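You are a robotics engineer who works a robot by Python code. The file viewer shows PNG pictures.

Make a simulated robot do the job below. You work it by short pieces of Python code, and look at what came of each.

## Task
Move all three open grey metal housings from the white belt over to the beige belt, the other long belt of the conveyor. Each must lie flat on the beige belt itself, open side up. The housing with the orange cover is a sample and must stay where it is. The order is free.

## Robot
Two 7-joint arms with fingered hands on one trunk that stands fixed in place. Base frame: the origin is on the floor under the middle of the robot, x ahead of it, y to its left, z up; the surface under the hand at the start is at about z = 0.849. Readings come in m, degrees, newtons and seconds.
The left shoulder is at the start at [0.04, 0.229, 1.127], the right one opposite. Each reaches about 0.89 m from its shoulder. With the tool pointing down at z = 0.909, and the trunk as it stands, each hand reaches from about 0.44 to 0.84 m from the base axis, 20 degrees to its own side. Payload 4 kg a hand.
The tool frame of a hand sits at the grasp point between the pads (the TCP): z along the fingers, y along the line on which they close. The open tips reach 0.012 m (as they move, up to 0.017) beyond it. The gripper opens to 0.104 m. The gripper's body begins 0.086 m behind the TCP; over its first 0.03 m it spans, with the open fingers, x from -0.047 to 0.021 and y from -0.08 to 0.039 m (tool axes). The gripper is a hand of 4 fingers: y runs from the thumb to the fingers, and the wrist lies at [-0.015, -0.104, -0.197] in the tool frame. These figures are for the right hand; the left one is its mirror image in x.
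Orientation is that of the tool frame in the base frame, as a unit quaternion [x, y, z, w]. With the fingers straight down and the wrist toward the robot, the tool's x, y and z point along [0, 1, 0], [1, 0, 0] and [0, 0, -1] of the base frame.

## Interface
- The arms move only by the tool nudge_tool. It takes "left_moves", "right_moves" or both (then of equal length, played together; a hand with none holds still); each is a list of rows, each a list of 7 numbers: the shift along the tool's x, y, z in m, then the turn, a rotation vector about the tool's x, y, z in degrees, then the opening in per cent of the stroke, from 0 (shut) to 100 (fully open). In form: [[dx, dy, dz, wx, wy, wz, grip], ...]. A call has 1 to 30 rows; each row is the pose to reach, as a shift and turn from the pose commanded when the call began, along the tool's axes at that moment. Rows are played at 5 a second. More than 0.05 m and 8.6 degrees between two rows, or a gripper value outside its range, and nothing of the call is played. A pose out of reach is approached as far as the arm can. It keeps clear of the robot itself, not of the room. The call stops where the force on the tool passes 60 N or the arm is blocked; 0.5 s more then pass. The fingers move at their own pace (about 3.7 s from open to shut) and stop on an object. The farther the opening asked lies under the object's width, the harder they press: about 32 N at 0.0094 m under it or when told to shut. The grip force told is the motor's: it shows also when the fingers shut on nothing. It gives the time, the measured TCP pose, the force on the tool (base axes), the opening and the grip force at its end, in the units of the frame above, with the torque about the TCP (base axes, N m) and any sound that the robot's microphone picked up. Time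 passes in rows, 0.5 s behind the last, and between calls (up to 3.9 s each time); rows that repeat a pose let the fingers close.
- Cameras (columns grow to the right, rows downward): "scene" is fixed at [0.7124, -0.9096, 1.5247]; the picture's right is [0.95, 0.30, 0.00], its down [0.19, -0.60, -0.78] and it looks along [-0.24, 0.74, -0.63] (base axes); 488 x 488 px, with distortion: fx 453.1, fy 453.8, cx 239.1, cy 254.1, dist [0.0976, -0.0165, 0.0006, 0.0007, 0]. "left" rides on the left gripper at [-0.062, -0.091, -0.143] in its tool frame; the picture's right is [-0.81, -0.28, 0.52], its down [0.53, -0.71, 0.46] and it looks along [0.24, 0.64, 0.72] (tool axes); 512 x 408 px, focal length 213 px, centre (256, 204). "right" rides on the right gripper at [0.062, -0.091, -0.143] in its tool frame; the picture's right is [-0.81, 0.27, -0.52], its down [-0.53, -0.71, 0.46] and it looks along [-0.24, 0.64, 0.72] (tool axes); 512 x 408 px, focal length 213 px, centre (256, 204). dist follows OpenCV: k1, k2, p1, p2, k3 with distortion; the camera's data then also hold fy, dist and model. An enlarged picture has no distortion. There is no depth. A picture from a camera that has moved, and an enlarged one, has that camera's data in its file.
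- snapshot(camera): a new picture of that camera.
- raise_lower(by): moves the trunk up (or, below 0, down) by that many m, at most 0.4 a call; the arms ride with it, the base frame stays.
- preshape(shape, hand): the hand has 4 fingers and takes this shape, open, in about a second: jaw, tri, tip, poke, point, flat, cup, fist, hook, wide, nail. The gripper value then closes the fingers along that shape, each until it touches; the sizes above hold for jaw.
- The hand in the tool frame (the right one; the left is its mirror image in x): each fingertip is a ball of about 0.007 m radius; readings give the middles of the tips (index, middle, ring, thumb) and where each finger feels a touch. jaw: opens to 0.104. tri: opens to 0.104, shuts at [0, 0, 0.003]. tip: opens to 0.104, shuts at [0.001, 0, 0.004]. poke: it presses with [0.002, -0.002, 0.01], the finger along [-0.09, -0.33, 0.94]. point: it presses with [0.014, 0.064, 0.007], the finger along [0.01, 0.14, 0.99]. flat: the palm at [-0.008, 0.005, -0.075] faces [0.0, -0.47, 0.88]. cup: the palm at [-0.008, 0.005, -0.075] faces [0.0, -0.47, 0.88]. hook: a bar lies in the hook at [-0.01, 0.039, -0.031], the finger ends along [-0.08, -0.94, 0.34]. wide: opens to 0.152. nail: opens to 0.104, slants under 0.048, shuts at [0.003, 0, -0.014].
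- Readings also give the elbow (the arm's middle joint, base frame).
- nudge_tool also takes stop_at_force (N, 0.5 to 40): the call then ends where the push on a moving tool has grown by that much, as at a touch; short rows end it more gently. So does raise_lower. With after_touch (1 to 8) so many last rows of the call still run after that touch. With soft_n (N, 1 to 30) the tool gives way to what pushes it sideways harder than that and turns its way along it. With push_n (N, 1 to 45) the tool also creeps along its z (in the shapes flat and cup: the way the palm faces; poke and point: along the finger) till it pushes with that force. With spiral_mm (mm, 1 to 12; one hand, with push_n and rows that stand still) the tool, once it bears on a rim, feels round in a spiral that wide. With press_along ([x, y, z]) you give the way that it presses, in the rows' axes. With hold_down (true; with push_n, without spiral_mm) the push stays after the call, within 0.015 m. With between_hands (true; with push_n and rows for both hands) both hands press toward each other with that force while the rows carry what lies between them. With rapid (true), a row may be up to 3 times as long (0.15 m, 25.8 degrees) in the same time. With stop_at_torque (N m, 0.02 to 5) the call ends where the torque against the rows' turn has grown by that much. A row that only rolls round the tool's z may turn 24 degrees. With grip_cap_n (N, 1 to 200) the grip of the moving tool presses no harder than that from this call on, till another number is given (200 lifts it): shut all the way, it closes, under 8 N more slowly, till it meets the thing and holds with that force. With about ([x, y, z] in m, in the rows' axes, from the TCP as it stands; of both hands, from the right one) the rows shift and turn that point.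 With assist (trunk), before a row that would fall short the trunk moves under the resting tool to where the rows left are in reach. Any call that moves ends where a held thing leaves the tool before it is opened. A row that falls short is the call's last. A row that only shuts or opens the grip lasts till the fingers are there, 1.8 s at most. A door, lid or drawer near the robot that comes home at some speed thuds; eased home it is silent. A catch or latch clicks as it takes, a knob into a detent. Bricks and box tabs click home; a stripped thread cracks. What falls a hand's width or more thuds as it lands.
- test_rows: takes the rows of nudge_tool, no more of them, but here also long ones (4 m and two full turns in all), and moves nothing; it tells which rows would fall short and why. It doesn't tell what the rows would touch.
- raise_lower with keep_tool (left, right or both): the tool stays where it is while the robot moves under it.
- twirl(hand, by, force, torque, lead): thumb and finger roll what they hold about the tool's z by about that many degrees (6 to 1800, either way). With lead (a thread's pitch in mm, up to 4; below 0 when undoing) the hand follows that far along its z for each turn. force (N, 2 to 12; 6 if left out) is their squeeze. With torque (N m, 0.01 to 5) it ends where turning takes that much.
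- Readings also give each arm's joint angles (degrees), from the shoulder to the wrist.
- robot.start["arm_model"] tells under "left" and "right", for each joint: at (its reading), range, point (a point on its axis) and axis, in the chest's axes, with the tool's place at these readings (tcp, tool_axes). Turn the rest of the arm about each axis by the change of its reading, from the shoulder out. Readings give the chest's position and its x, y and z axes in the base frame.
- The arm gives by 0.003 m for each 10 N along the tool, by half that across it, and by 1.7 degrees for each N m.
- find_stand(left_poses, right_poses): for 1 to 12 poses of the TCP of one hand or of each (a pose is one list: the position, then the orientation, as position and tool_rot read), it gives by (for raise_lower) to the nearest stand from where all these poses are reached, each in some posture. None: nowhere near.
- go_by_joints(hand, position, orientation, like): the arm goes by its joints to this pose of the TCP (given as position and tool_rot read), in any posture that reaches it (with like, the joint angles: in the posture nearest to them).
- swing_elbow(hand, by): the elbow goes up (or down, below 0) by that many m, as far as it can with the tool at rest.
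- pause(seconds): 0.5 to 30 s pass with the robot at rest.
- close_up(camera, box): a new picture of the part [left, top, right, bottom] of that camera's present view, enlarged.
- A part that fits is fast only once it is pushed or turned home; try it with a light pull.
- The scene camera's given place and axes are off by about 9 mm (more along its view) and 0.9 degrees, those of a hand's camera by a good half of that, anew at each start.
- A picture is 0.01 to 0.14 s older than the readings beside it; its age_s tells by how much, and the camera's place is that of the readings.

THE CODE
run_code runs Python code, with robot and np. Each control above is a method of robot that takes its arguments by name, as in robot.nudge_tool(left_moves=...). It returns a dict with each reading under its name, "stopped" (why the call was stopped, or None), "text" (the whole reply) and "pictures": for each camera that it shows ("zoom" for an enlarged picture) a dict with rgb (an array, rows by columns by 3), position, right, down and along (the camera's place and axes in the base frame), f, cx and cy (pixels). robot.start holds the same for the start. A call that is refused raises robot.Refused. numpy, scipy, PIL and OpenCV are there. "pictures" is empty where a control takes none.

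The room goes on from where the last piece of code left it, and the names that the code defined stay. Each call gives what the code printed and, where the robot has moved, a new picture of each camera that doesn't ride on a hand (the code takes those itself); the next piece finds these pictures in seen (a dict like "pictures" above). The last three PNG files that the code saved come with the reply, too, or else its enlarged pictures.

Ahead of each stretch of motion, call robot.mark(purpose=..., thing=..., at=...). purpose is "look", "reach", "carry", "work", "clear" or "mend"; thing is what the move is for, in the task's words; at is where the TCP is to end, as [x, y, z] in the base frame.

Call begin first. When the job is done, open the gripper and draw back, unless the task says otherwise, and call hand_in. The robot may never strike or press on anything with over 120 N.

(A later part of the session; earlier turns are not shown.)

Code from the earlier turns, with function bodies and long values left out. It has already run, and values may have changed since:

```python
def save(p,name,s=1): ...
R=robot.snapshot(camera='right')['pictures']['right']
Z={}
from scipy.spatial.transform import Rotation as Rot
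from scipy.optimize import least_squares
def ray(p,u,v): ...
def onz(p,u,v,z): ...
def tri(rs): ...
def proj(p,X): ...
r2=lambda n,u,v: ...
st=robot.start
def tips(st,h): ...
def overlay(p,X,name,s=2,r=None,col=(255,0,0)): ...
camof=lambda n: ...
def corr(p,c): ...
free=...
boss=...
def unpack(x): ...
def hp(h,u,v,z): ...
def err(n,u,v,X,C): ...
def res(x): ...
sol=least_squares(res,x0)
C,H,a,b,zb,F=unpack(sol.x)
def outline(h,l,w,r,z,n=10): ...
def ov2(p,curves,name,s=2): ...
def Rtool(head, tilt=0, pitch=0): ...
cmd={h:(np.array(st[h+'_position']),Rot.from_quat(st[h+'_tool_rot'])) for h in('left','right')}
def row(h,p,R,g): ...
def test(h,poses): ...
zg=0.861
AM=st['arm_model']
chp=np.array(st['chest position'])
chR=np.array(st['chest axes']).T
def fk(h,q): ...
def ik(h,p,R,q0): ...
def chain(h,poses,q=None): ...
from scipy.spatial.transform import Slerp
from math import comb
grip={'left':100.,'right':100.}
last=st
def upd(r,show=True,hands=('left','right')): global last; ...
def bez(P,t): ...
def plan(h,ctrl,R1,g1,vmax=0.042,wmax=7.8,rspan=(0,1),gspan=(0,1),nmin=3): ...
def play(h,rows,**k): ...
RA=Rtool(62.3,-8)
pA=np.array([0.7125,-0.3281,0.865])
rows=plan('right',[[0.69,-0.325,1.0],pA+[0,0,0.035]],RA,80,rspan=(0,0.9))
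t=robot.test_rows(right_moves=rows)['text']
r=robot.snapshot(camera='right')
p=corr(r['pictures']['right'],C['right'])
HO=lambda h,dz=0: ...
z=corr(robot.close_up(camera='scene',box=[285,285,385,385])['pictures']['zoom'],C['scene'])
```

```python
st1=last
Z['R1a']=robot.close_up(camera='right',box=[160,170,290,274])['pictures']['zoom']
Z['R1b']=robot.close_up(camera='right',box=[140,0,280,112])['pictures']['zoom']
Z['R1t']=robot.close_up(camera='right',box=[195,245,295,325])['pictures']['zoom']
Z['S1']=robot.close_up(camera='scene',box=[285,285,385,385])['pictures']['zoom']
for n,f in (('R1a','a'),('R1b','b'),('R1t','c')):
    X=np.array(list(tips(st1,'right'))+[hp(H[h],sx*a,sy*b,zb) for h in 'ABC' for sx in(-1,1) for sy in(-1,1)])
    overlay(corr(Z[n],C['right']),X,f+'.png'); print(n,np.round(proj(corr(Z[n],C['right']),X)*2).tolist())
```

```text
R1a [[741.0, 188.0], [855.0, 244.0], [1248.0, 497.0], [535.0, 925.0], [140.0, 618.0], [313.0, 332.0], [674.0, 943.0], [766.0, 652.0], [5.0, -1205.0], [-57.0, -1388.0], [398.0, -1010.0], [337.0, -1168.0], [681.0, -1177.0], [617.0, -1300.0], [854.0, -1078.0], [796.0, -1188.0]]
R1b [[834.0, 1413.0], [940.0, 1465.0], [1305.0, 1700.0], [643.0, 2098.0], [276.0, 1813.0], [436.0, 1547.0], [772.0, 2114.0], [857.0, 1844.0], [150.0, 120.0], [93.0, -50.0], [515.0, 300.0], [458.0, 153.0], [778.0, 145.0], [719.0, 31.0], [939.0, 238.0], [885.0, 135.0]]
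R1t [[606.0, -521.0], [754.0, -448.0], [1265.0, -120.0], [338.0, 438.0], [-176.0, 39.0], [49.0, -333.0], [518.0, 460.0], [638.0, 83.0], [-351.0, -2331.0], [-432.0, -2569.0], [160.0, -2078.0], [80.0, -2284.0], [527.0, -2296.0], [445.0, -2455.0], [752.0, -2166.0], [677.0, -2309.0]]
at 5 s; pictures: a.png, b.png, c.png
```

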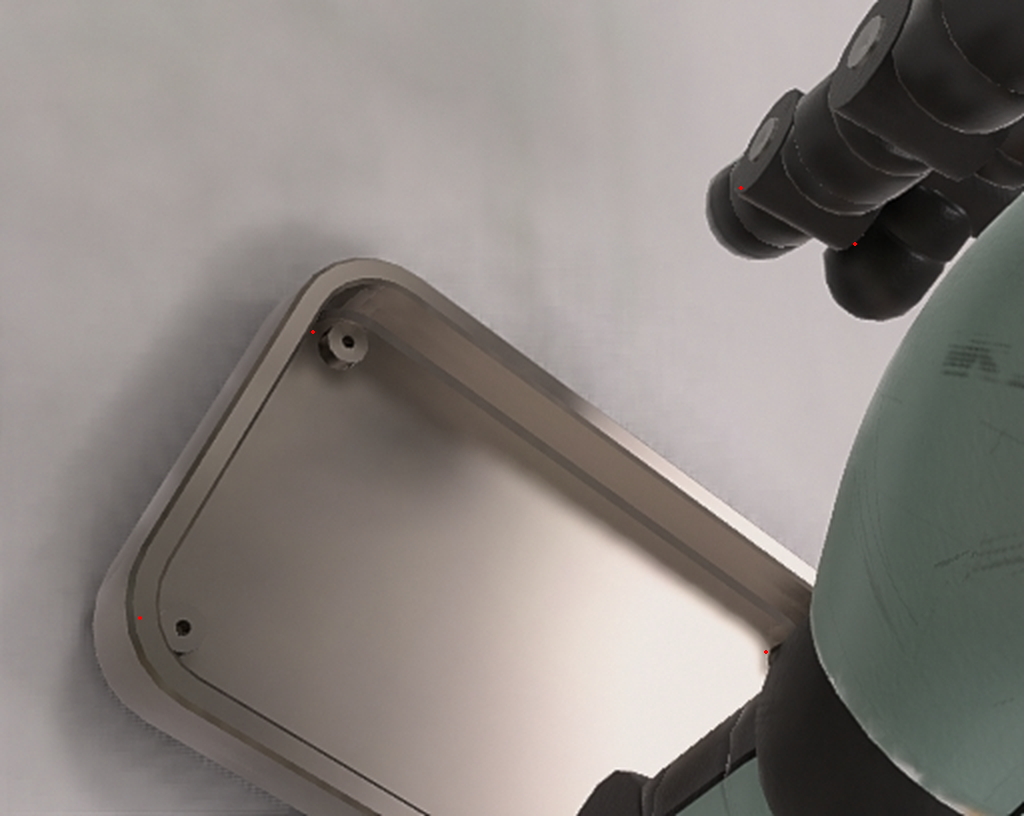

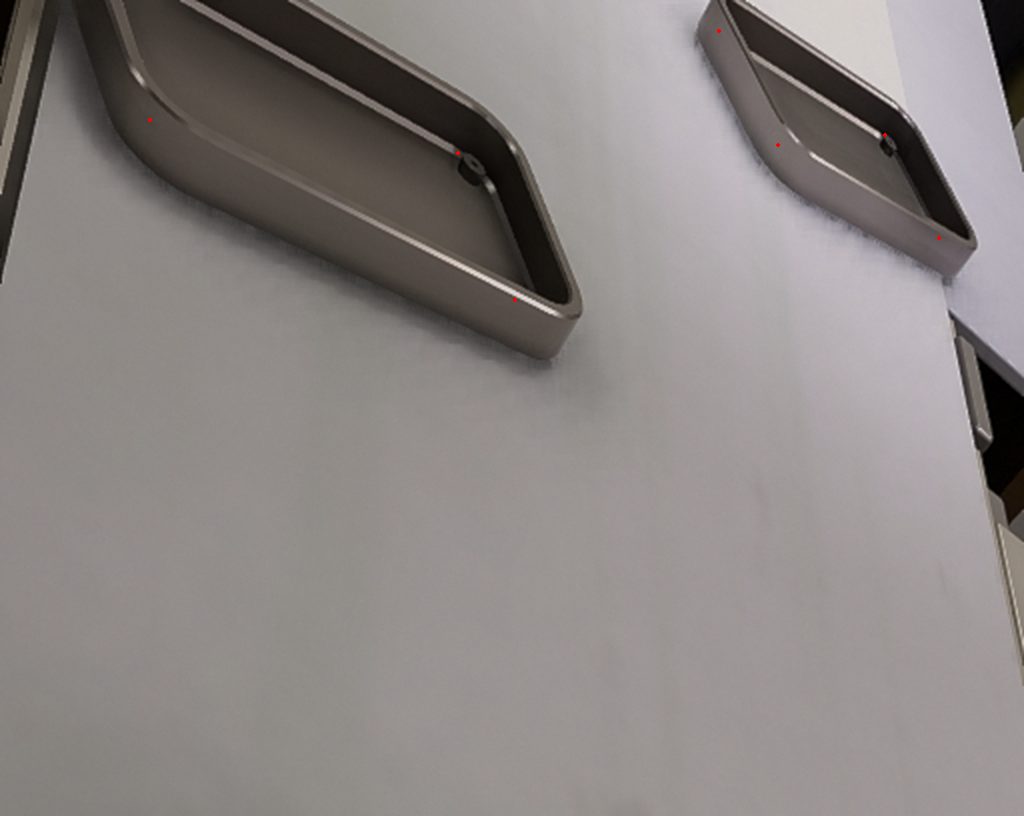

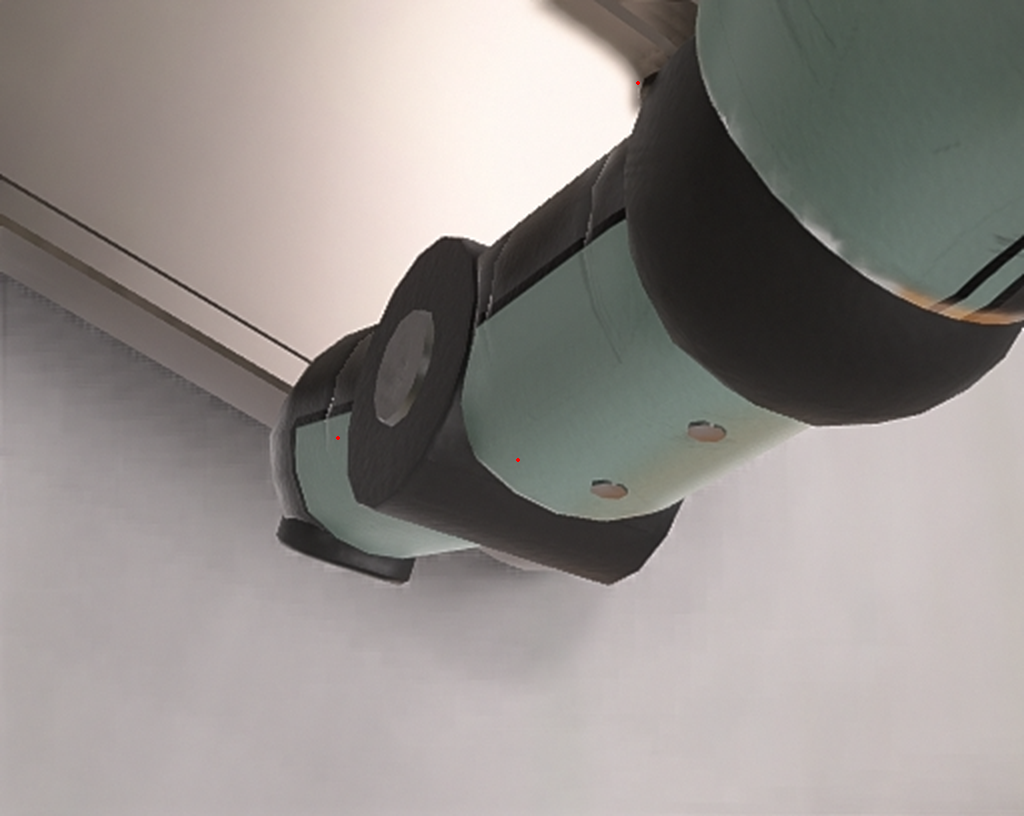

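```python
OFF=dict(left=np.array([-0.062,-0.091,-0.143]),right=np.array([0.062,-0.091,-0.143]))
poses={'L0':('left',st,'LB'),'R0':('right',st,'RB'),'R1':('right',st1,'R1a')}
def poseof(n): return n[:2] if n[1].isdigit() else n[0]+'0'
known2=[('SR',131,574,'R0',3),('SR',748,782,'R0',2),('SL',171,659,'L0',3),('SL',762,745,'L0',0),('LM',620,365,'L0',3),('LC',474,320,'L0',0),('LC',346,414,'L0',1),('RT',420,460,'R0',3),('RA',446,434,'R0',0),('RA',572,530,'R0',1),
('R1a',761,204,'R1',0),('R1a',879,266,'R1',1),('R1t',373,455,'R1',3),('S1',348,577,'R1',3),('S1',582,274,'R1',2)]
boss+= [('A',-1,1,'R1a',348,342),('A',-1,-1,'R1a',183,628),('B',1,1,'R1b',474,165),('C',1,1,'R1b',890,143)]
def unpack2(x):
    C,H,a,b,z,F=unpack(x); k=30+3*len(free)
    return C,H,a,b,z,F,{n:x[k+6*i:k+6*i+6] for i,n in enumerate(poses)}
def cam2(n,C,D):
    c=camof(n); p=dict(Z[n])
    if c!='scene':
        k=poseof(n); h,s,_=poses[k]; dR=Rot.from_rotvec(D[k][3:])
        p['position']=np.array(s[h+'_position'])+D[k][:3]+(dR*Rot.from_quat(s[h+'_tool_rot'])).apply(OFF[h])
        for ax in('right','down','along'): p[ax]=dR.apply(np.array(p[ax]))
    return corr(p,C[c])
def res2(x):
    C,H,a,b,z,F,D=unpack2(x); r=[]; cc={}
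    def e(n,u,v,X):
        if n not in cc: cc[n]=cam2(n,C,D)
        p=cc[n]; return (proj(p,X)[0]-[u/2,v/2])*((X-p['position'])@p['along'])/p['f']
    for n,u,v,k,i in known2: r+=list(e(n,u,v,tips(poses[k][1],poses[k][0])[i]+D[k][:3])/0.001)
    for k in free:
        for n,u,v in free[k]: r+=list(e(n,u,v,F[k])/0.0005)
    for h,sx,sy,n,u,v in boss: r+=list(e(n,u,v,hp(H[h],sx*a,sy*b,z))/0.0003)
    for k,(sp,sr) in dict(scene=(0.007,0.01),left=(0.004,0.006),right=(0.004,0.006)).items():
        r+=list(C[k][:3]/sp)+list(C[k][3:]/sr)
    for k,(h,s,n) in poses.items():
        r+=list(D[k][:3]/0.0015)+list(D[k][3:]/0.002)
        r+=list((np.array(s[h+'_position'])+D[k][:3]+Rot.from_quat(s[h+'_tool_rot']).apply(OFF[h])-Z[n]['position'])/0.0015)
    return np.array(r)
def refit():
    global C,H,a,b,zb,F,D,sol2
    sol2=least_squares(res2,np.r_[sol.x,np.zeros(6*len(poses))]); C,H,a,b,zb,F,D=unpack2(sol2.x)
    print(C);print({k:(v[:2],np.degrees(v[2])) for k,v in H.items()},a,b,zb);print(D); print(np.round(sol2.fun,1))
refit()
ov2(cam2('R1a',C,D),HO(H['A'],zb-0.853),'a.png');ov2(cam2('R1b',C,D),HO(H['B'],zb-0.853)+HO(H['C'],zb-0.853),'b.png')
```

```text
{'scene': array([-0.0006,  0.0029,  0.0086,  0.0004,  0.0074,  0.0029]), 'left': array([-0.0046,  0.0019, -0.002 , -0.0024, -0.0061,  0.005 ]), 'right': array([ 0.0023,  0.0052, -0.003 , -0.0041,  0.0045, -0.002 ])}
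{'A': (array([ 0.7143, -0.3287]), np.float64(-27.730532846588513)), 'B': (array([0.6577, 0.0185]), np.float64(19.170443600545465)), 'C': (array([0.8177, 0.2251]), np.float64(26.426705760318356))} 0.03984630764854425 0.02146606225578442 0.8542572725502035
{'L0': array([ 0.0001, -0.0006,  0.001 ,  0.0007,  0.    , -0.0001]), 'R0': array([ 0.0004,  0.0009, -0.0003, -0.0005,  0.0001, -0.0003]), 'R1': array([-0.0003, -0.0001,  0.0007,  0.0001, -0.    ,  0.0001])}
[ 0.2 -0.5 -0.7  0.5 -0.5 -0.1  0.1  0.4 -0.7 -0.3  1.1  0.2 -0.5  0.2
  1.1 -1.1 -0.   0.2 -0.4  0.2  0.9 -0.2  0.2 -1.   1.4  0.  -3.   1.6
 -0.2  0.3  0.2 -0.   0.1  0.1  0.3 -0.1  0.2  0.2 -0.7  0.2 -0.5 -0.4
  0.1 -0.   0.   0.   0.7 -0.2  0.  -0.2  0.2  0.1  0.  -0.1 -0.1  0.
  0.2 -0.5  0.8 -0.4  0.3 -0.   0.3  0.7  0.2 -0.2 -0.2 -0.4  0.  -0.4
  0.4 -0.1 -0.3  0.6 -0.9  0.9  0.2 -0.4 -0.1 -0.4 -0.5  0.2 -0.4  0.5
 -0.6 -0.  -0.4 -0.   0.3  0.1 -0.1  0.4  1.2  0.   0.7  0.3 -1.1  0.5
 -0.5 -0.4 -1.   0.8  0.6  1.3 -0.7 -0.7  0.7 -0.3  0.1 -0.4  0.6  0.4
  0.  -0.   0.1  0.7  0.3  0.3  0.6 -0.2 -0.3  0.1 -0.1  0.1 -1.4 -0.3
 -0.2 -0.   0.5  0.1 -0.   0.1 -0.3  0.4 -0.7]
at 5 s; pictures: a.png, b.png
```

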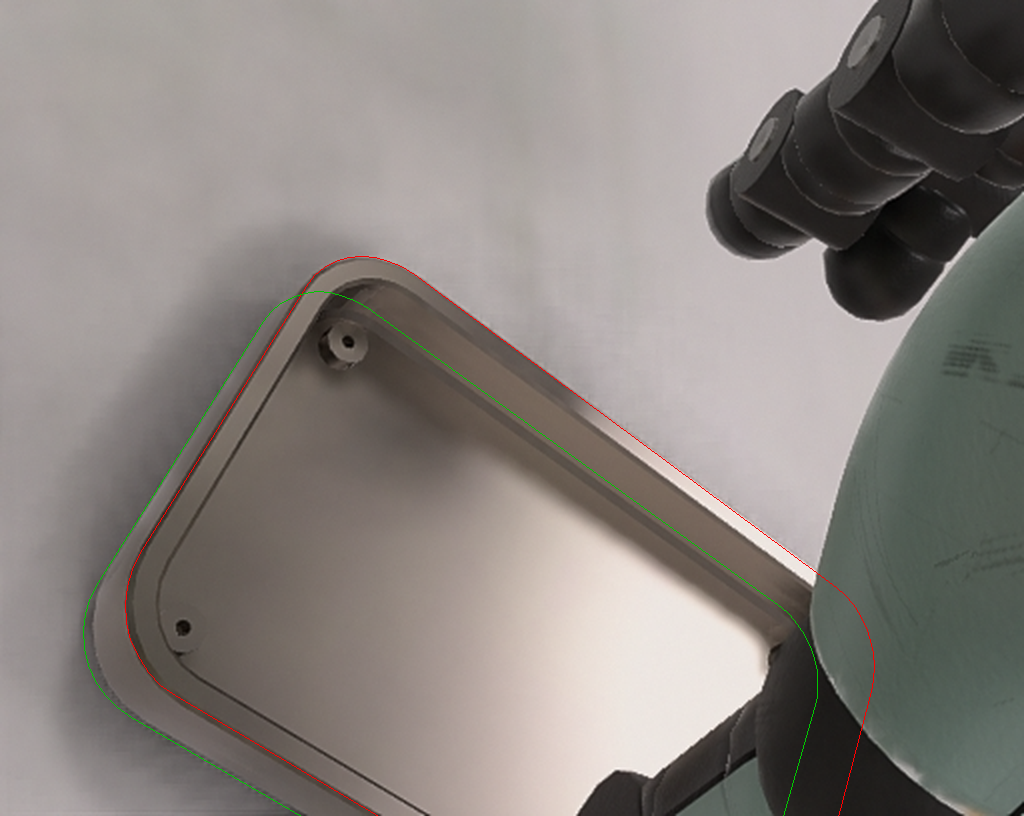

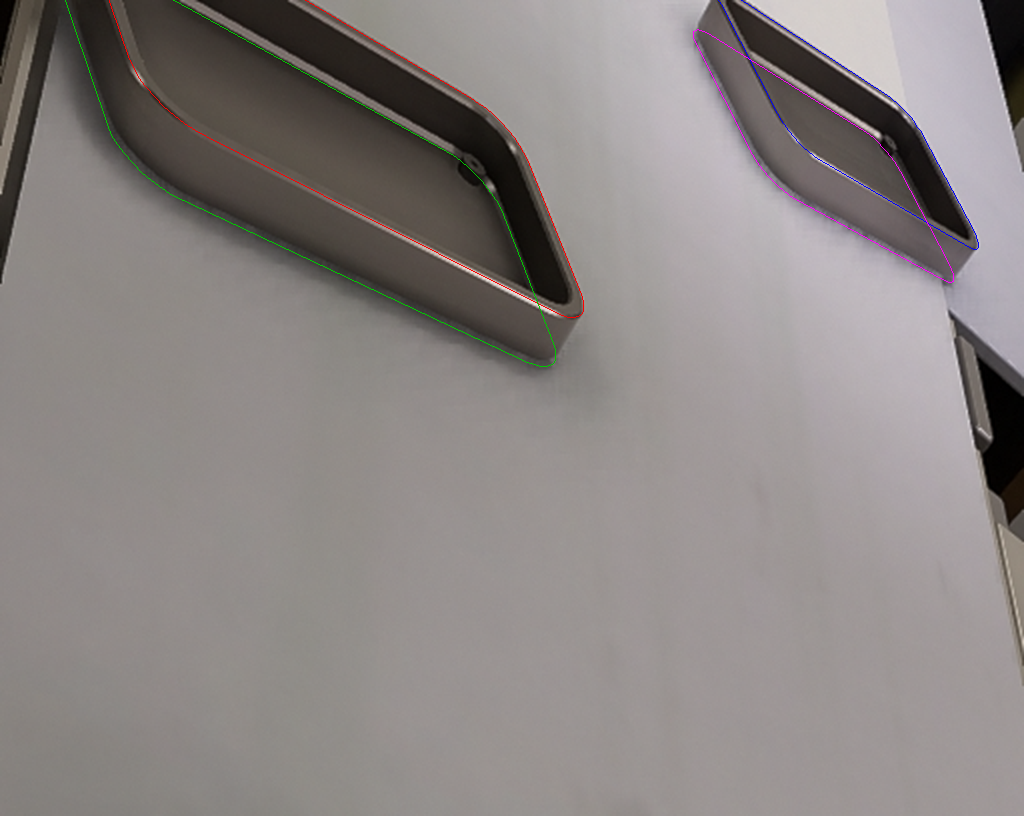

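```python
cmd['right']=(cmd['right'][0]+D['R1'][:3],cmd['right'][1])
pA=np.array([0.7135,-0.3285,0.863])
robot.mark(purpose='reach',thing='open grey metal housing next to the sample',at=list(map(float,pA)))
rows=plan('right',[pA+[0,0,0.02],pA],RA,73,vmax=0.008)
r=play('right',rows,stop_at_force=4); print(r['stopped'],tips(r,'right'))
if not r['stopped']:
    r=play('right',[[0,0,0,0,0,0,40]]*2,grip_cap_n=16); print(tips(r,'right'))
save(robot.close_up(camera='right',box=[150,150,350,310])['pictures']['zoom'],'a.png',2)
save(robot.close_up(camera='scene',box=[290,300,380,390])['pictures']['zoom'],'b.png',2)
```

```text
7 rows
clock: 7.0
right_position: [0.7151, -0.3292, 0.862]
right_tool_rot: [0.239, 0.969, -0.016, 0.067]
right_wrist_force: [0.0, 1.1, 1.5]
right_torque: [0.07, -0.02, -0.02]
right_width: 0.0769
right_finger_force: 0.1
right_shape: tri
right_fingertips: [[0.0094, 0.0462, 0.0041], [-0.0088, 0.0461, 0.0039], [-0.0246, -0.0071, -0.0554], [0.0001, -0.0459, 0.0028]]
right_touch: [[0.013, 0.0499, 0.0107], -, -, -]
right_joint angles: [66.9, 32.1, -38.8, 45.4, 78.5, -76.2, -65.8]
right_elbow: [0.3259, -0.3941, 1.0318]
right joints allow a turn about the tool's z of: [160.0, -10.0]
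trunk travel left (down, up): [-0.333, 0.174]
chest position: [0.0152, 0.0003, 1.1273]
chest axes: [[0.9999, -0.0001, -0.0136], [0.0001, 1.0, -0.0001], [0.0136, 0.0001, 0.9999]]
None [[ 0.7288 -0.2842  0.8567]
 [ 0.7447 -0.2927  0.8594]
 [ 0.7266 -0.3433  0.9202]
 [ 0.694  -0.37    0.8592]]
2 rows
clock: 8.5
right_position: [0.7149, -0.3295, 0.8624]
right_tool_rot: [0.237, 0.969, -0.015, 0.067]
right_wrist_force: [0.6, 1.1, 2.9]
right_mean force: [0.03, 0.71, 2.8]
right_torque: [0.12, -0.04, 0.0]
right_width: 0.0564
right_finger_force: 15.9
right_shape: tri
right_fingertips: [[0.0078, 0.0371, 0.0039], [-0.0094, 0.0358, 0.004], [-0.0254, -0.0064, -0.0617], [0.0019, -0.0352, 0.0032]]
right_touch: [[0.0102, 0.0334, 0.0066], [-0.0092, 0.0318, 0.0045], -, [-0.0012, -0.0311, 0.0032]]
right_joint angles: [66.9, 32.1, -38.8, 45.4, 78.6, -76.2, -65.9]
right_elbow: [0.3259, -0.3941, 1.0318]
right joints allow a turn about the tool's z of: [160.0, -10.0]
trunk travel left (down, up): [-0.333, 0.174]
chest position: [0.0149, 0.0004, 1.1273]
chest axes: [[0.9999, 0.0, -0.0134], [0.0, 1.0, -0.0002], [0.0134, 0.0002, 0.9999]]
[[ 0.7256 -0.2933  0.8576]
 [ 0.7402 -0.3023  0.8598]
 [ 0.7267 -0.343   0.927 ]
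 [ 0.6974 -0.3601  0.8589]]
at 8 s; pictures: scene, a.png, b.png
```

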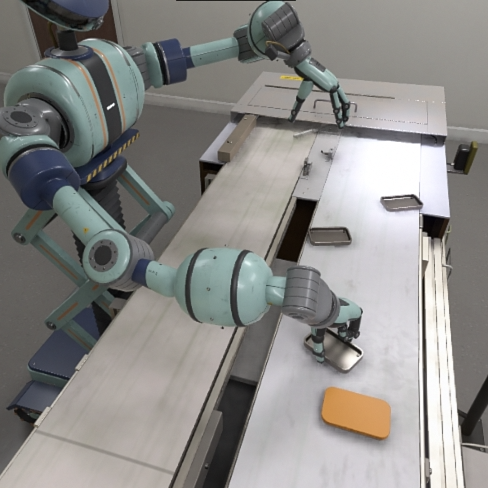

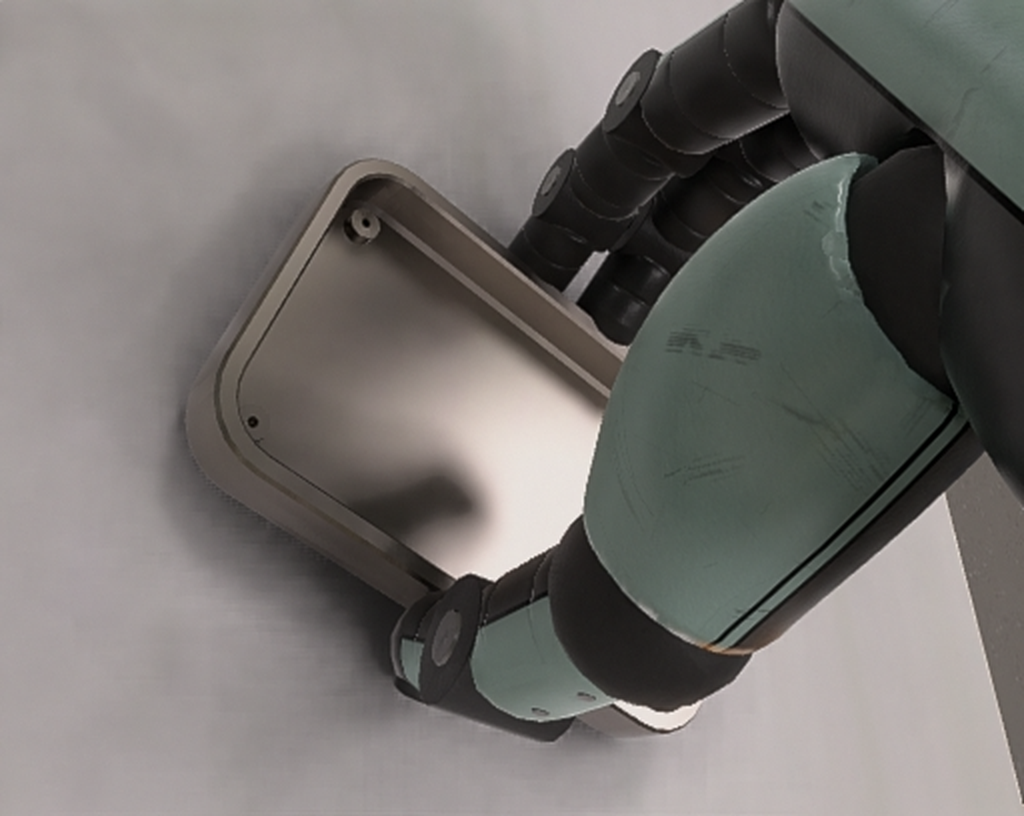

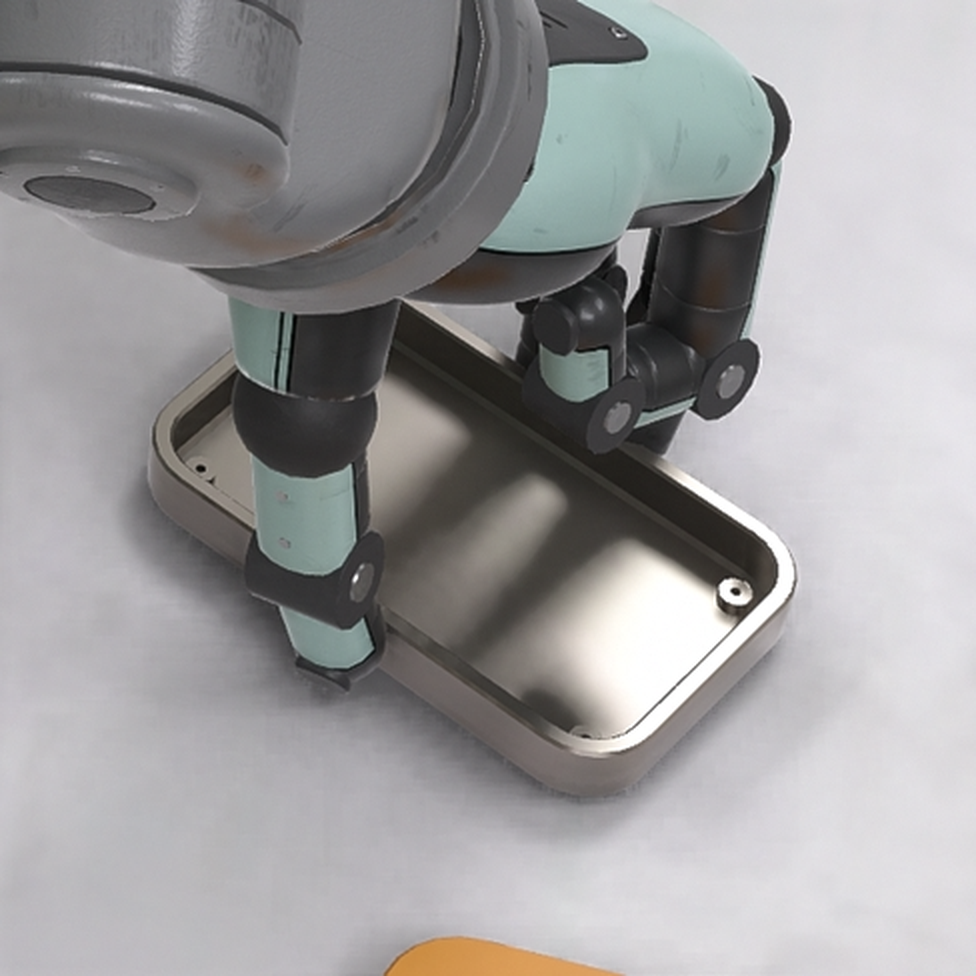

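```python
qA=np.array([0.42,-0.30,0.863])
robot.mark(purpose='carry',thing='open grey metal housing',at=list(map(float,qA)))
p0=cmd['right'][0]
r=play('right',plan('right',[p0+[0,0,0.025],p0+[-0.015,0.001,0.04]],RA,40,vmax=0.018)); print(r['stopped'])
save(robot.close_up(camera='right',box=[150,150,350,310])['pictures']['zoom'],'a.png',2)
```

```text
3 rows
clock: 9.6
right_position: [0.7002, -0.3292, 0.9017]
right_tool_rot: [0.241, 0.968, -0.016, 0.07]
right_wrist_force: [0.7, -0.6, 0.3]
right_torque: [0.02, -0.04, 0.01]
right_width: 0.0562
right_finger_force: 15.5
right_shape: tri
right_fingertips: [[0.0079, 0.0357, 0.0045], [-0.0094, 0.0358, 0.004], [-0.0246, -0.0051, -0.0647], [-0.0001, -0.0362, 0.003]]
right_touch: [[0.0081, 0.0322, 0.0044], [-0.0087, 0.032, 0.0045], -, [-0.0005, -0.0313, 0.0026]]
right_joint angles: [66.5, 35.9, -37.8, 55.2, 78.3, -79.6, -59.0]
right_elbow: [0.314, -0.4162, 1.0342]
right joints allow a turn about the tool's z of: [170.0, -20.0]
trunk travel left (down, up): [-0.333, 0.174]
chest position: [0.0155, 0.0002, 1.1273]
chest axes: [[0.9999, 0.0, -0.014], [0.0, 1.0, 0.0], [0.014, 0.0, 0.9999]]
None
at 10 s; pictures: scene, a.png
```

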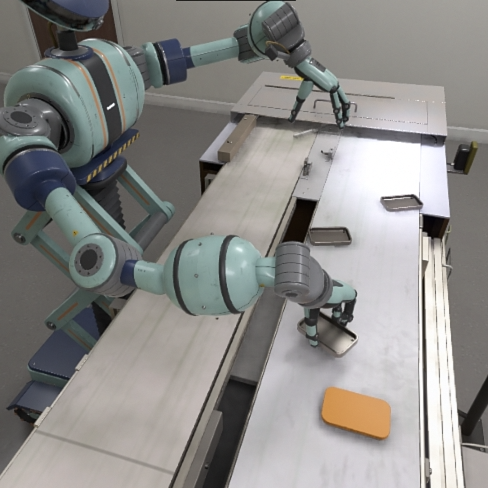

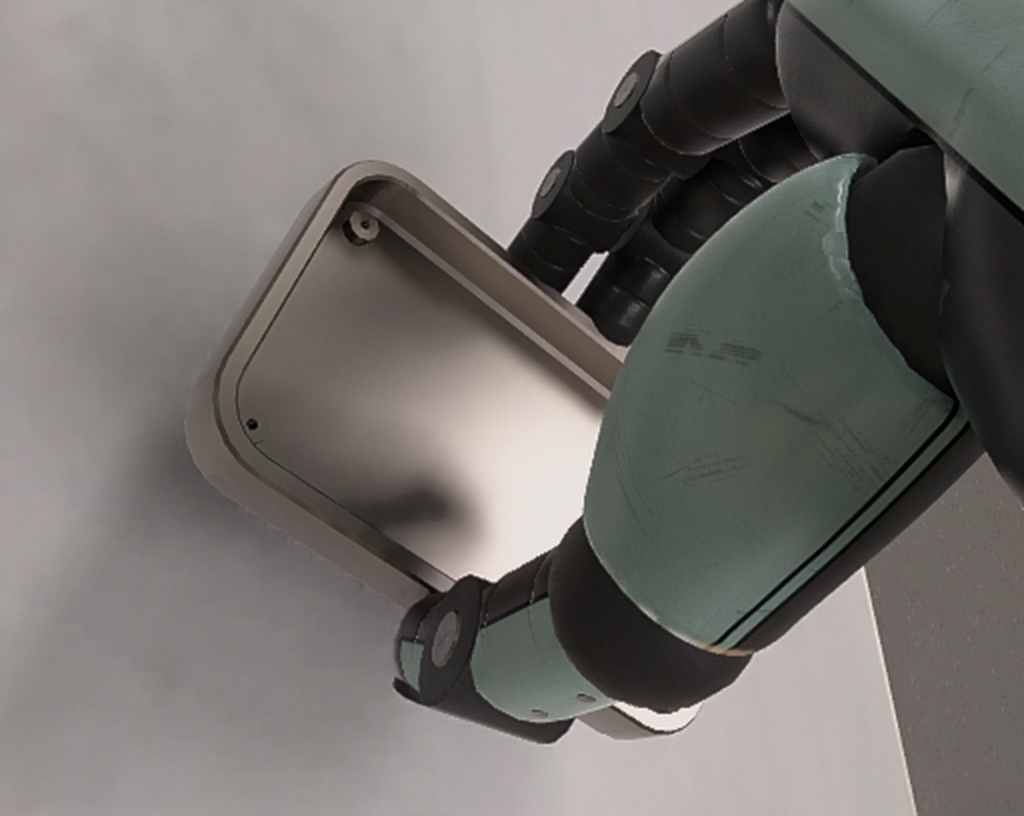

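```python
rows=plan('right',[[0.62,-0.32,0.93],[0.43,-0.301,0.94],[0.42,-0.30,0.873]],RA,40,vmax=0.04)
t=robot.test_rows(right_moves=rows)['text'];print(t)
if t.startswith('every row'):
    r=play('right',rows)
    if not r['stopped']:
        p0=cmd['right'][0]
        r=play('right',plan('right',[[p0[0],p0[1],0.860]],RA,40,vmax=0.003),stop_at_force=3); print(r['stopped'])
save(robot.close_up(camera='right',box=[150,150,350,310])['pictures']['zoom'],'a.png',2)
```

```text
every row is in reach
right fingertips at the last pose, as now bent (base frame): [[0.43, -0.264, 0.867], [0.444, -0.271, 0.87], [0.431, -0.31, 0.94], [0.403, -0.331, 0.87]]
10 rows
clock: 11.8
right_position: [0.4195, -0.2994, 0.8728]
right_tool_rot: [0.24, 0.968, -0.021, 0.069]
right_wrist_force: [-0.2, -0.6, -0.3]
right_torque: [-0.03, 0.02, 0.0]
right_width: 0.0401
right_finger_force: 0.1
right_shape: tri
right_fingertips: [[0.0089, 0.028, 0.0039], [-0.0086, 0.028, 0.0045], [-0.0247, -0.0073, -0.0556], [-0.0008, -0.0271, 0.0026]]
right_joint angles: [22.6, 82.3, -28.3, 127.8, 88.2, -52.7, -26.3]
right_elbow: [0.0876, -0.5695, 1.0823]
right joints allow a turn about the tool's z of: [100.0, -180.0]
trunk travel left (down, up): [-0.332, 0.175]
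chest position: [0.0152, 0.0003, 1.1268]
chest axes: [[0.9999, 0.0001, -0.0137], [-0.0001, 1.0, 0.0001], [0.0137, -0.0001, 0.9999]]
stopped in row 10 (right hand): the held thing left the tool; the commanded pose is now the measured one
at 12 s; pictures: scene, a.png
```

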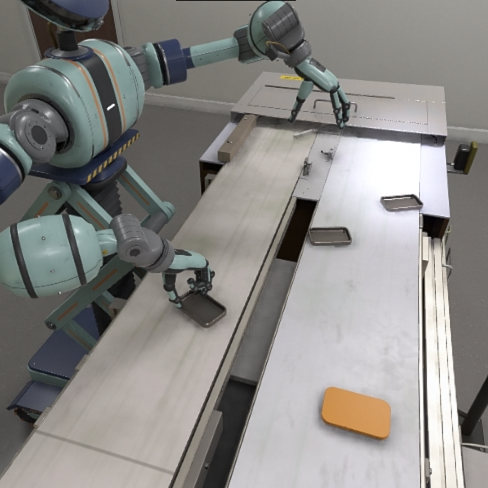

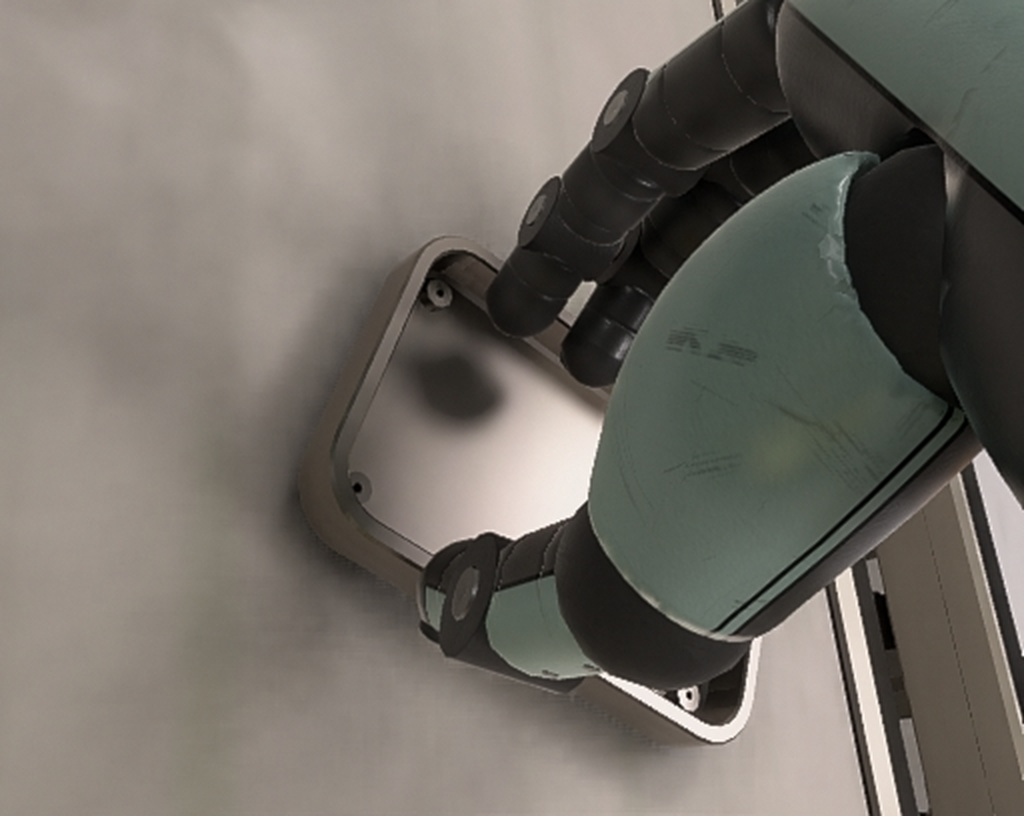

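```python
st2=last
Z['S2']=robot.close_up(camera='scene',box=[155,255,245,345])['pictures']['zoom']
Z['R2']=robot.close_up(camera='right',box=[150,150,350,310])['pictures']['zoom']
p=corr(Z['R2'],C['right']); 
Q=[onz(p,u/2,v/2,zb) for u,v in [(440,293),(357,488),(689,696)]]; print(Q,np.linalg.norm(Q[0]-Q[1]),np.linalg.norm(Q[2]-Q[1]),2*b,2*a)
d=Q[2]-Q[1]; hA2=np.r_[(Q[0]+Q[2])[:2]/2,np.arctan2(d[1],d[0])]; print(hA2,np.degrees(hA2[2]))
ov2(corr(Z['S2'],C['scene']),HO(hA2,0.001),'a.png')
save(robot.snapshot(camera='right')['pictures']['right'],'b.png',2)
print(tips(st2,'right'))
```

```text
[array([ 0.416 , -0.2638,  0.8543]), array([ 0.3971, -0.3021,  0.8543]), array([ 0.468 , -0.3372,  0.8543])] 0.04274377466861511 0.07917605449277884 0.04293212451156884 0.0796926152970885
[ 0.442  -0.3005 -0.4592] -26.312216940092373
[[ 0.4253 -0.2708  0.8675]
 [ 0.4407 -0.279   0.8694]
 [ 0.4308 -0.3132  0.9314]
 [ 0.4078 -0.3239  0.8705]]
at 12 s; pictures: a.png, b.png
```

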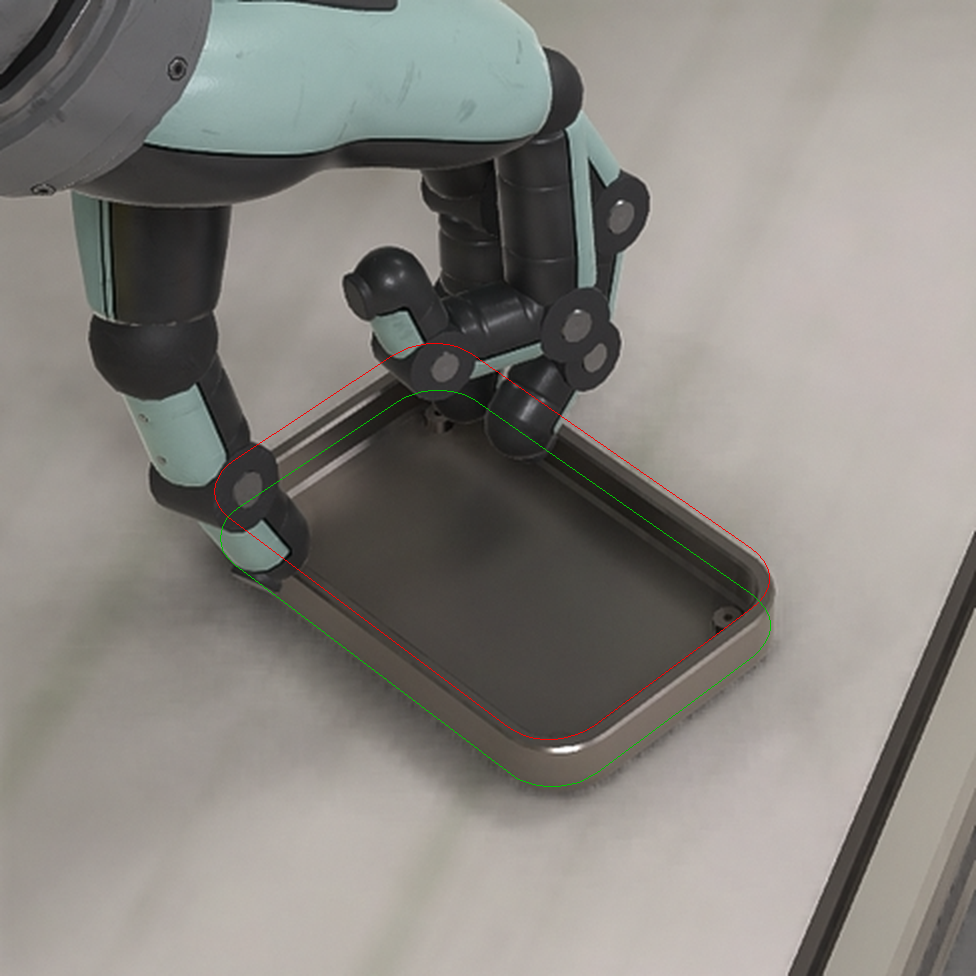

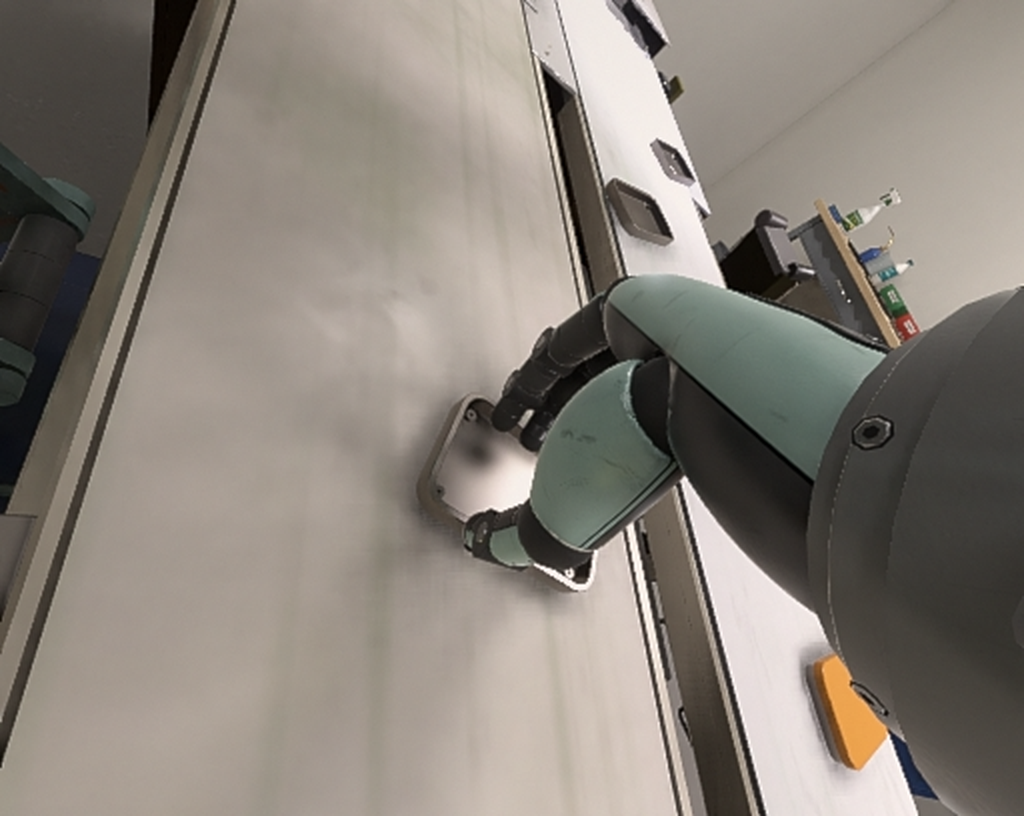

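```python
robot.mark(purpose='clear',thing='open grey metal housing on the beige belt',at=[0.42,-0.32,0.98])
p0=cmd['right'][0]
r=play('right',plan('right',[p0+[0,0,0.06],[0.42,-0.32,0.98]],RA,100,gspan=(0.2,0.8)))
RB=Rtool(np.degrees(H['B'][2])-90,0); pB=np.r_[H['B'][:2],0.860]
robot.mark(purpose='reach',thing='middle open grey metal housing',at=list(map(float,pB)))
upd(robot.preshape(shape='tri',hand='left'),hands=('left',))
rows=plan('left',[[0.655,0.025,1.0],pB+[0,0,0.032]],RB,76,rspan=(0,0.9),gspan=(0,0.7))
t=robot.test_rows(left_moves=rows)['text'];print(t)
if t.startswith('every row'):
    r=play('left',rows); print(tips(r,'left')); st3=r
    Z['L3']=robot.close_up(camera='left',box=[190,160,390,320])['pictures']['zoom']
    X=np.array(list(tips(st3,'left'))+[hp(H['B'],sx*a,sy*b,zb) for sx in(-1,1) for sy in(-1,1)])
    overlay(corr(Z['L3'],C['left']),X,'a.png'); print(np.round(proj(corr(Z['L3'],C['left']),X)*2).tolist())
    Z['S3']=robot.close_up(camera='scene',box=[290,186,370,266])['pictures']['zoom']
    overlay(corr(Z['S3'],C['scene']),X,'b.png'); print(np.round(proj(corr(Z['S3'],C['scene']),X)*2).tolist())
```

```text
4 rows
clock: 13.8
right_position: [0.4201, -0.3193, 0.9798]
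right_tool_rot: [0.24, 0.968, -0.017, 0.066]
right_wrist_force: [0.4, -0.2, -0.3]
right_torque: [-0.01, -0.01, 0.01]
right_width: 0.0989
right_finger_force: 0.1
right_shape: tri
right_fingertips: [[0.0091, 0.0576, 0.0032], [-0.0092, 0.059, 0.0042], [-0.0247, -0.0073, -0.0556], [-0.0006, -0.0592, 0.0017]]
right_joint angles: [33.3, 85.2, -20.1, 125.3, 103.3, -66.0, -27.9]
right_elbow: [0.086, -0.5735, 1.1089]
right joints allow a turn about the tool's z of: [70.0, -170.0]
trunk travel left (down, up): [-0.332, 0.175]
chest position: [0.0149, 0.0005, 1.1269]
chest axes: [[0.9999, 0.0001, -0.0134], [-0.0001, 1.0, 0.0], [0.0134, 0.0, 0.9999]]
clock: 14.7
left_position: [0.5776, 0.1454, 1.0843]
left_tool_rot: [0.706, 0.708, 0.0, 0.001]
left_wrist_force: [0.5, 0.0, -0.4]
left_torque: [-0.03, -0.01, -0.01]
left_width: 0.1023
left_finger_force: 0.0
left_shape: tri
left_fingertips: [[-0.0084, 0.0581, 0.003], [0.0094, 0.0595, 0.0043], [0.0252, -0.0079, -0.0509], [0.0002, -0.0593, 0.0029]]
left_joint angles: [97.6, 38.9, -72.0, 104.6, 67.1, -93.9, 61.2]
left_elbow: [0.3202, 0.4219, 1.1739]
trunk travel left (down, up): [-0.332, 0.175]
chest position: [0.015, 0.0005, 1.1269]
chest axes: [[0.9999, 0.0001, -0.0135], [-0.0001, 1.0, 0.0], [0.0135, 0.0, 0.9999]]
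every row is in reach
left fingertips at the last pose, as now bent (base frame): [[0.667, -0.038, 0.889], [0.684, -0.034, 0.888], [0.677, 0.035, 0.943], [0.637, 0.075, 0.891]]
13 rows
clock: 18.4
left_position: [0.655, 0.0178, 0.8933]
left_tool_rot: [0.986, 0.165, -0.002, -0.001]
left_wrist_force: [-0.4, 0.3, -0.2]
left_torque: [0.04, -0.03, 0.05]
left_width: 0.0777
left_finger_force: 0.1
left_shape: tri
left_fingertips: [[-0.009, 0.046, 0.0043], [0.0085, 0.0462, 0.0042], [0.0249, -0.0068, -0.0547], [0.0001, -0.047, 0.0032]]
left_joint angles: [76.8, 18.3, -69.4, 64.2, 89.5, -66.3, -31.5]
left_elbow: [0.3725, 0.3097, 1.0603]
left joints allow a turn about the tool's z of: [30.0, -150.0]
trunk travel left (down, up): [-0.332, 0.175]
chest position: [0.015, 0.0006, 1.1269]
chest axes: [[0.9999, 0.0001, -0.0135], [-0.0001, 1.0, -0.0001], [0.0135, 0.0001, 0.9999]]
[[ 0.6614 -0.0286  0.8889]
 [ 0.6781 -0.0231  0.8889]
 [ 0.6766  0.0323  0.9479]
 [ 0.6398  0.0623  0.8902]]
[[331.0, 195.0], [259.0, 242.0], [-7.0, 404.0], [453.0, 689.0], [572.0, 287.0], [676.0, 475.0], [253.0, 481.0], [304.0, 677.0]]
[[490.0, 614.0], [581.0, 613.0], [654.0, 199.0], [449.0, 336.0], [303.0, 684.0], [269.0, 557.0], [704.0, 677.0], [657.0, 550.0]]
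at 18 s; pictures: scene, a.png, b.png
```

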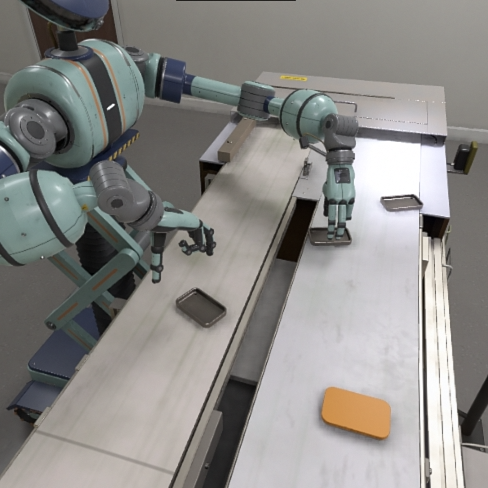

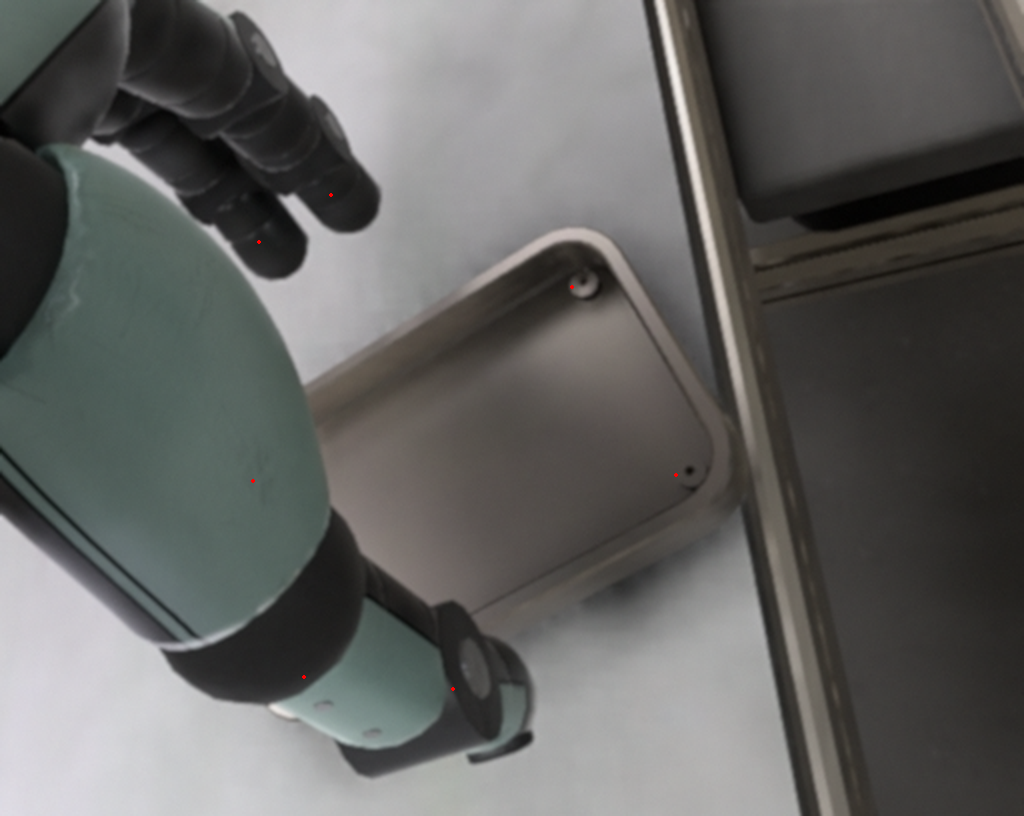

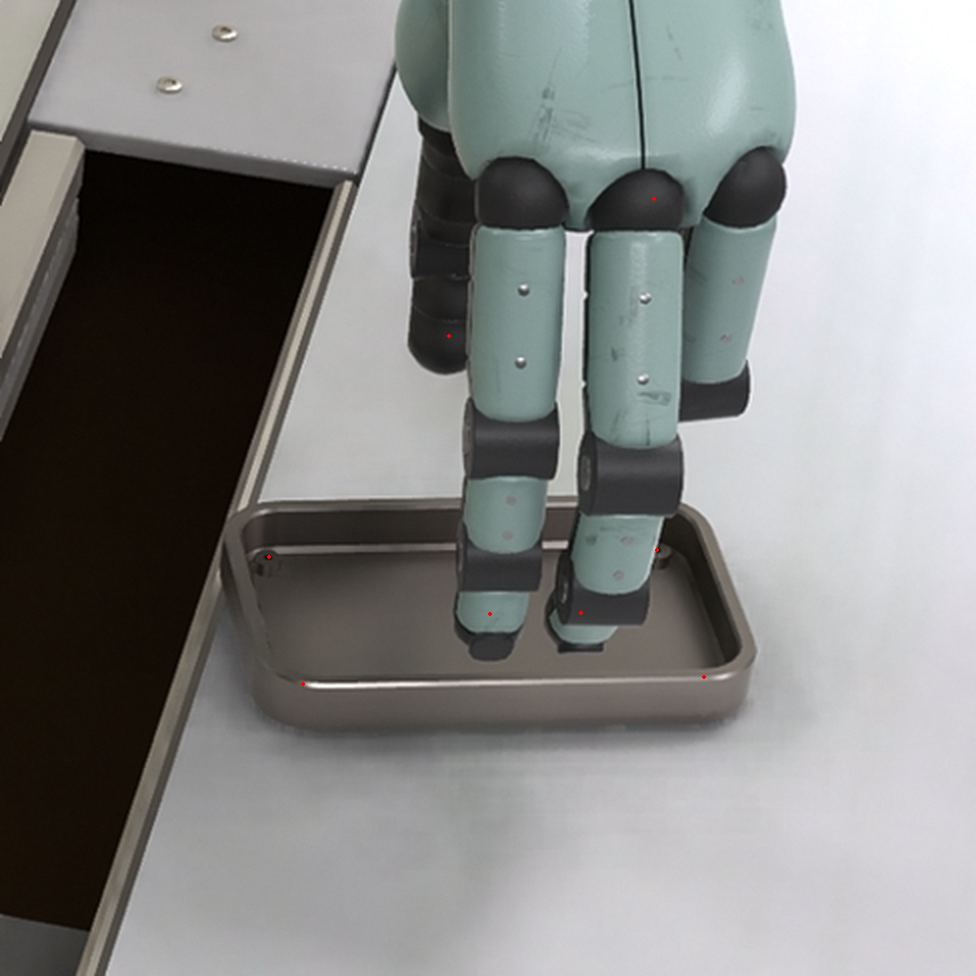

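```python
RB=Rtool(np.degrees(H['B'][2])-90,0,-1); pB=np.array([0.6575,0.0185,0.860])
robot.mark(purpose='reach',thing='middle open grey metal housing',at=list(map(float,pB)))
rows=plan('left',[pB+[0,0,0.018],pB],RB,70,vmax=0.007)
r=play('left',rows,stop_at_force=4); print(r['stopped'],tips(r,'left'))
save(robot.close_up(camera='left',box=[190,160,390,320])['pictures']['zoom'],'a.png',2)
save(robot.close_up(camera='scene',box=[290,186,370,266])['pictures']['zoom'],'b.png',2)
```

```text
6 rows
clock: 20.8
left_position: [0.6594, 0.0201, 0.8623]
left_tool_rot: [0.986, 0.165, 0.001, 0.006]
left_wrist_force: [-0.2, -1.1, 1.7]
left_torque: [0.1, 0.06, -0.01]
left_width: 0.076
left_finger_force: 0.1
left_shape: tri
left_fingertips: [[-0.0088, 0.0442, 0.0036], [0.0086, 0.0423, 0.0035], [0.0249, -0.0068, -0.0547], [-0.0006, -0.0451, 0.0043]]
left_touch: [-, -, -, [-0.0041, -0.0502, 0.0111]]
left_joint angles: [73.7, 18.0, -69.0, 62.5, 88.7, -63.6, -34.4]
left_elbow: [0.3665, 0.3107, 1.0402]
left joints allow a turn about the tool's z of: [30.0, -150.0]
trunk travel left (down, up): [-0.332, 0.175]
chest position: [0.0147, 0.0003, 1.1269]
chest axes: [[0.9999, 0.0, -0.0132], [0.0, 1.0, 0.0001], [0.0132, -0.0001, 0.9999]]
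stopped in row 6 (left hand): the force on the tool changed by as much as was asked; the commanded pose now lies on the row's line, as far along as the tool got
stopped in row 6 (left hand): the force on the tool changed by as much as was asked; the commanded pose now lies on the row's line, as far along as the tool got [[ 0.6655 -0.0246  0.8592]
 [ 0.6813 -0.0171  0.8593]
 [ 0.6805  0.0353  0.9169]
 [ 0.6442  0.0625  0.8575]]
at 21 s; pictures: scene, a.png, b.png
```

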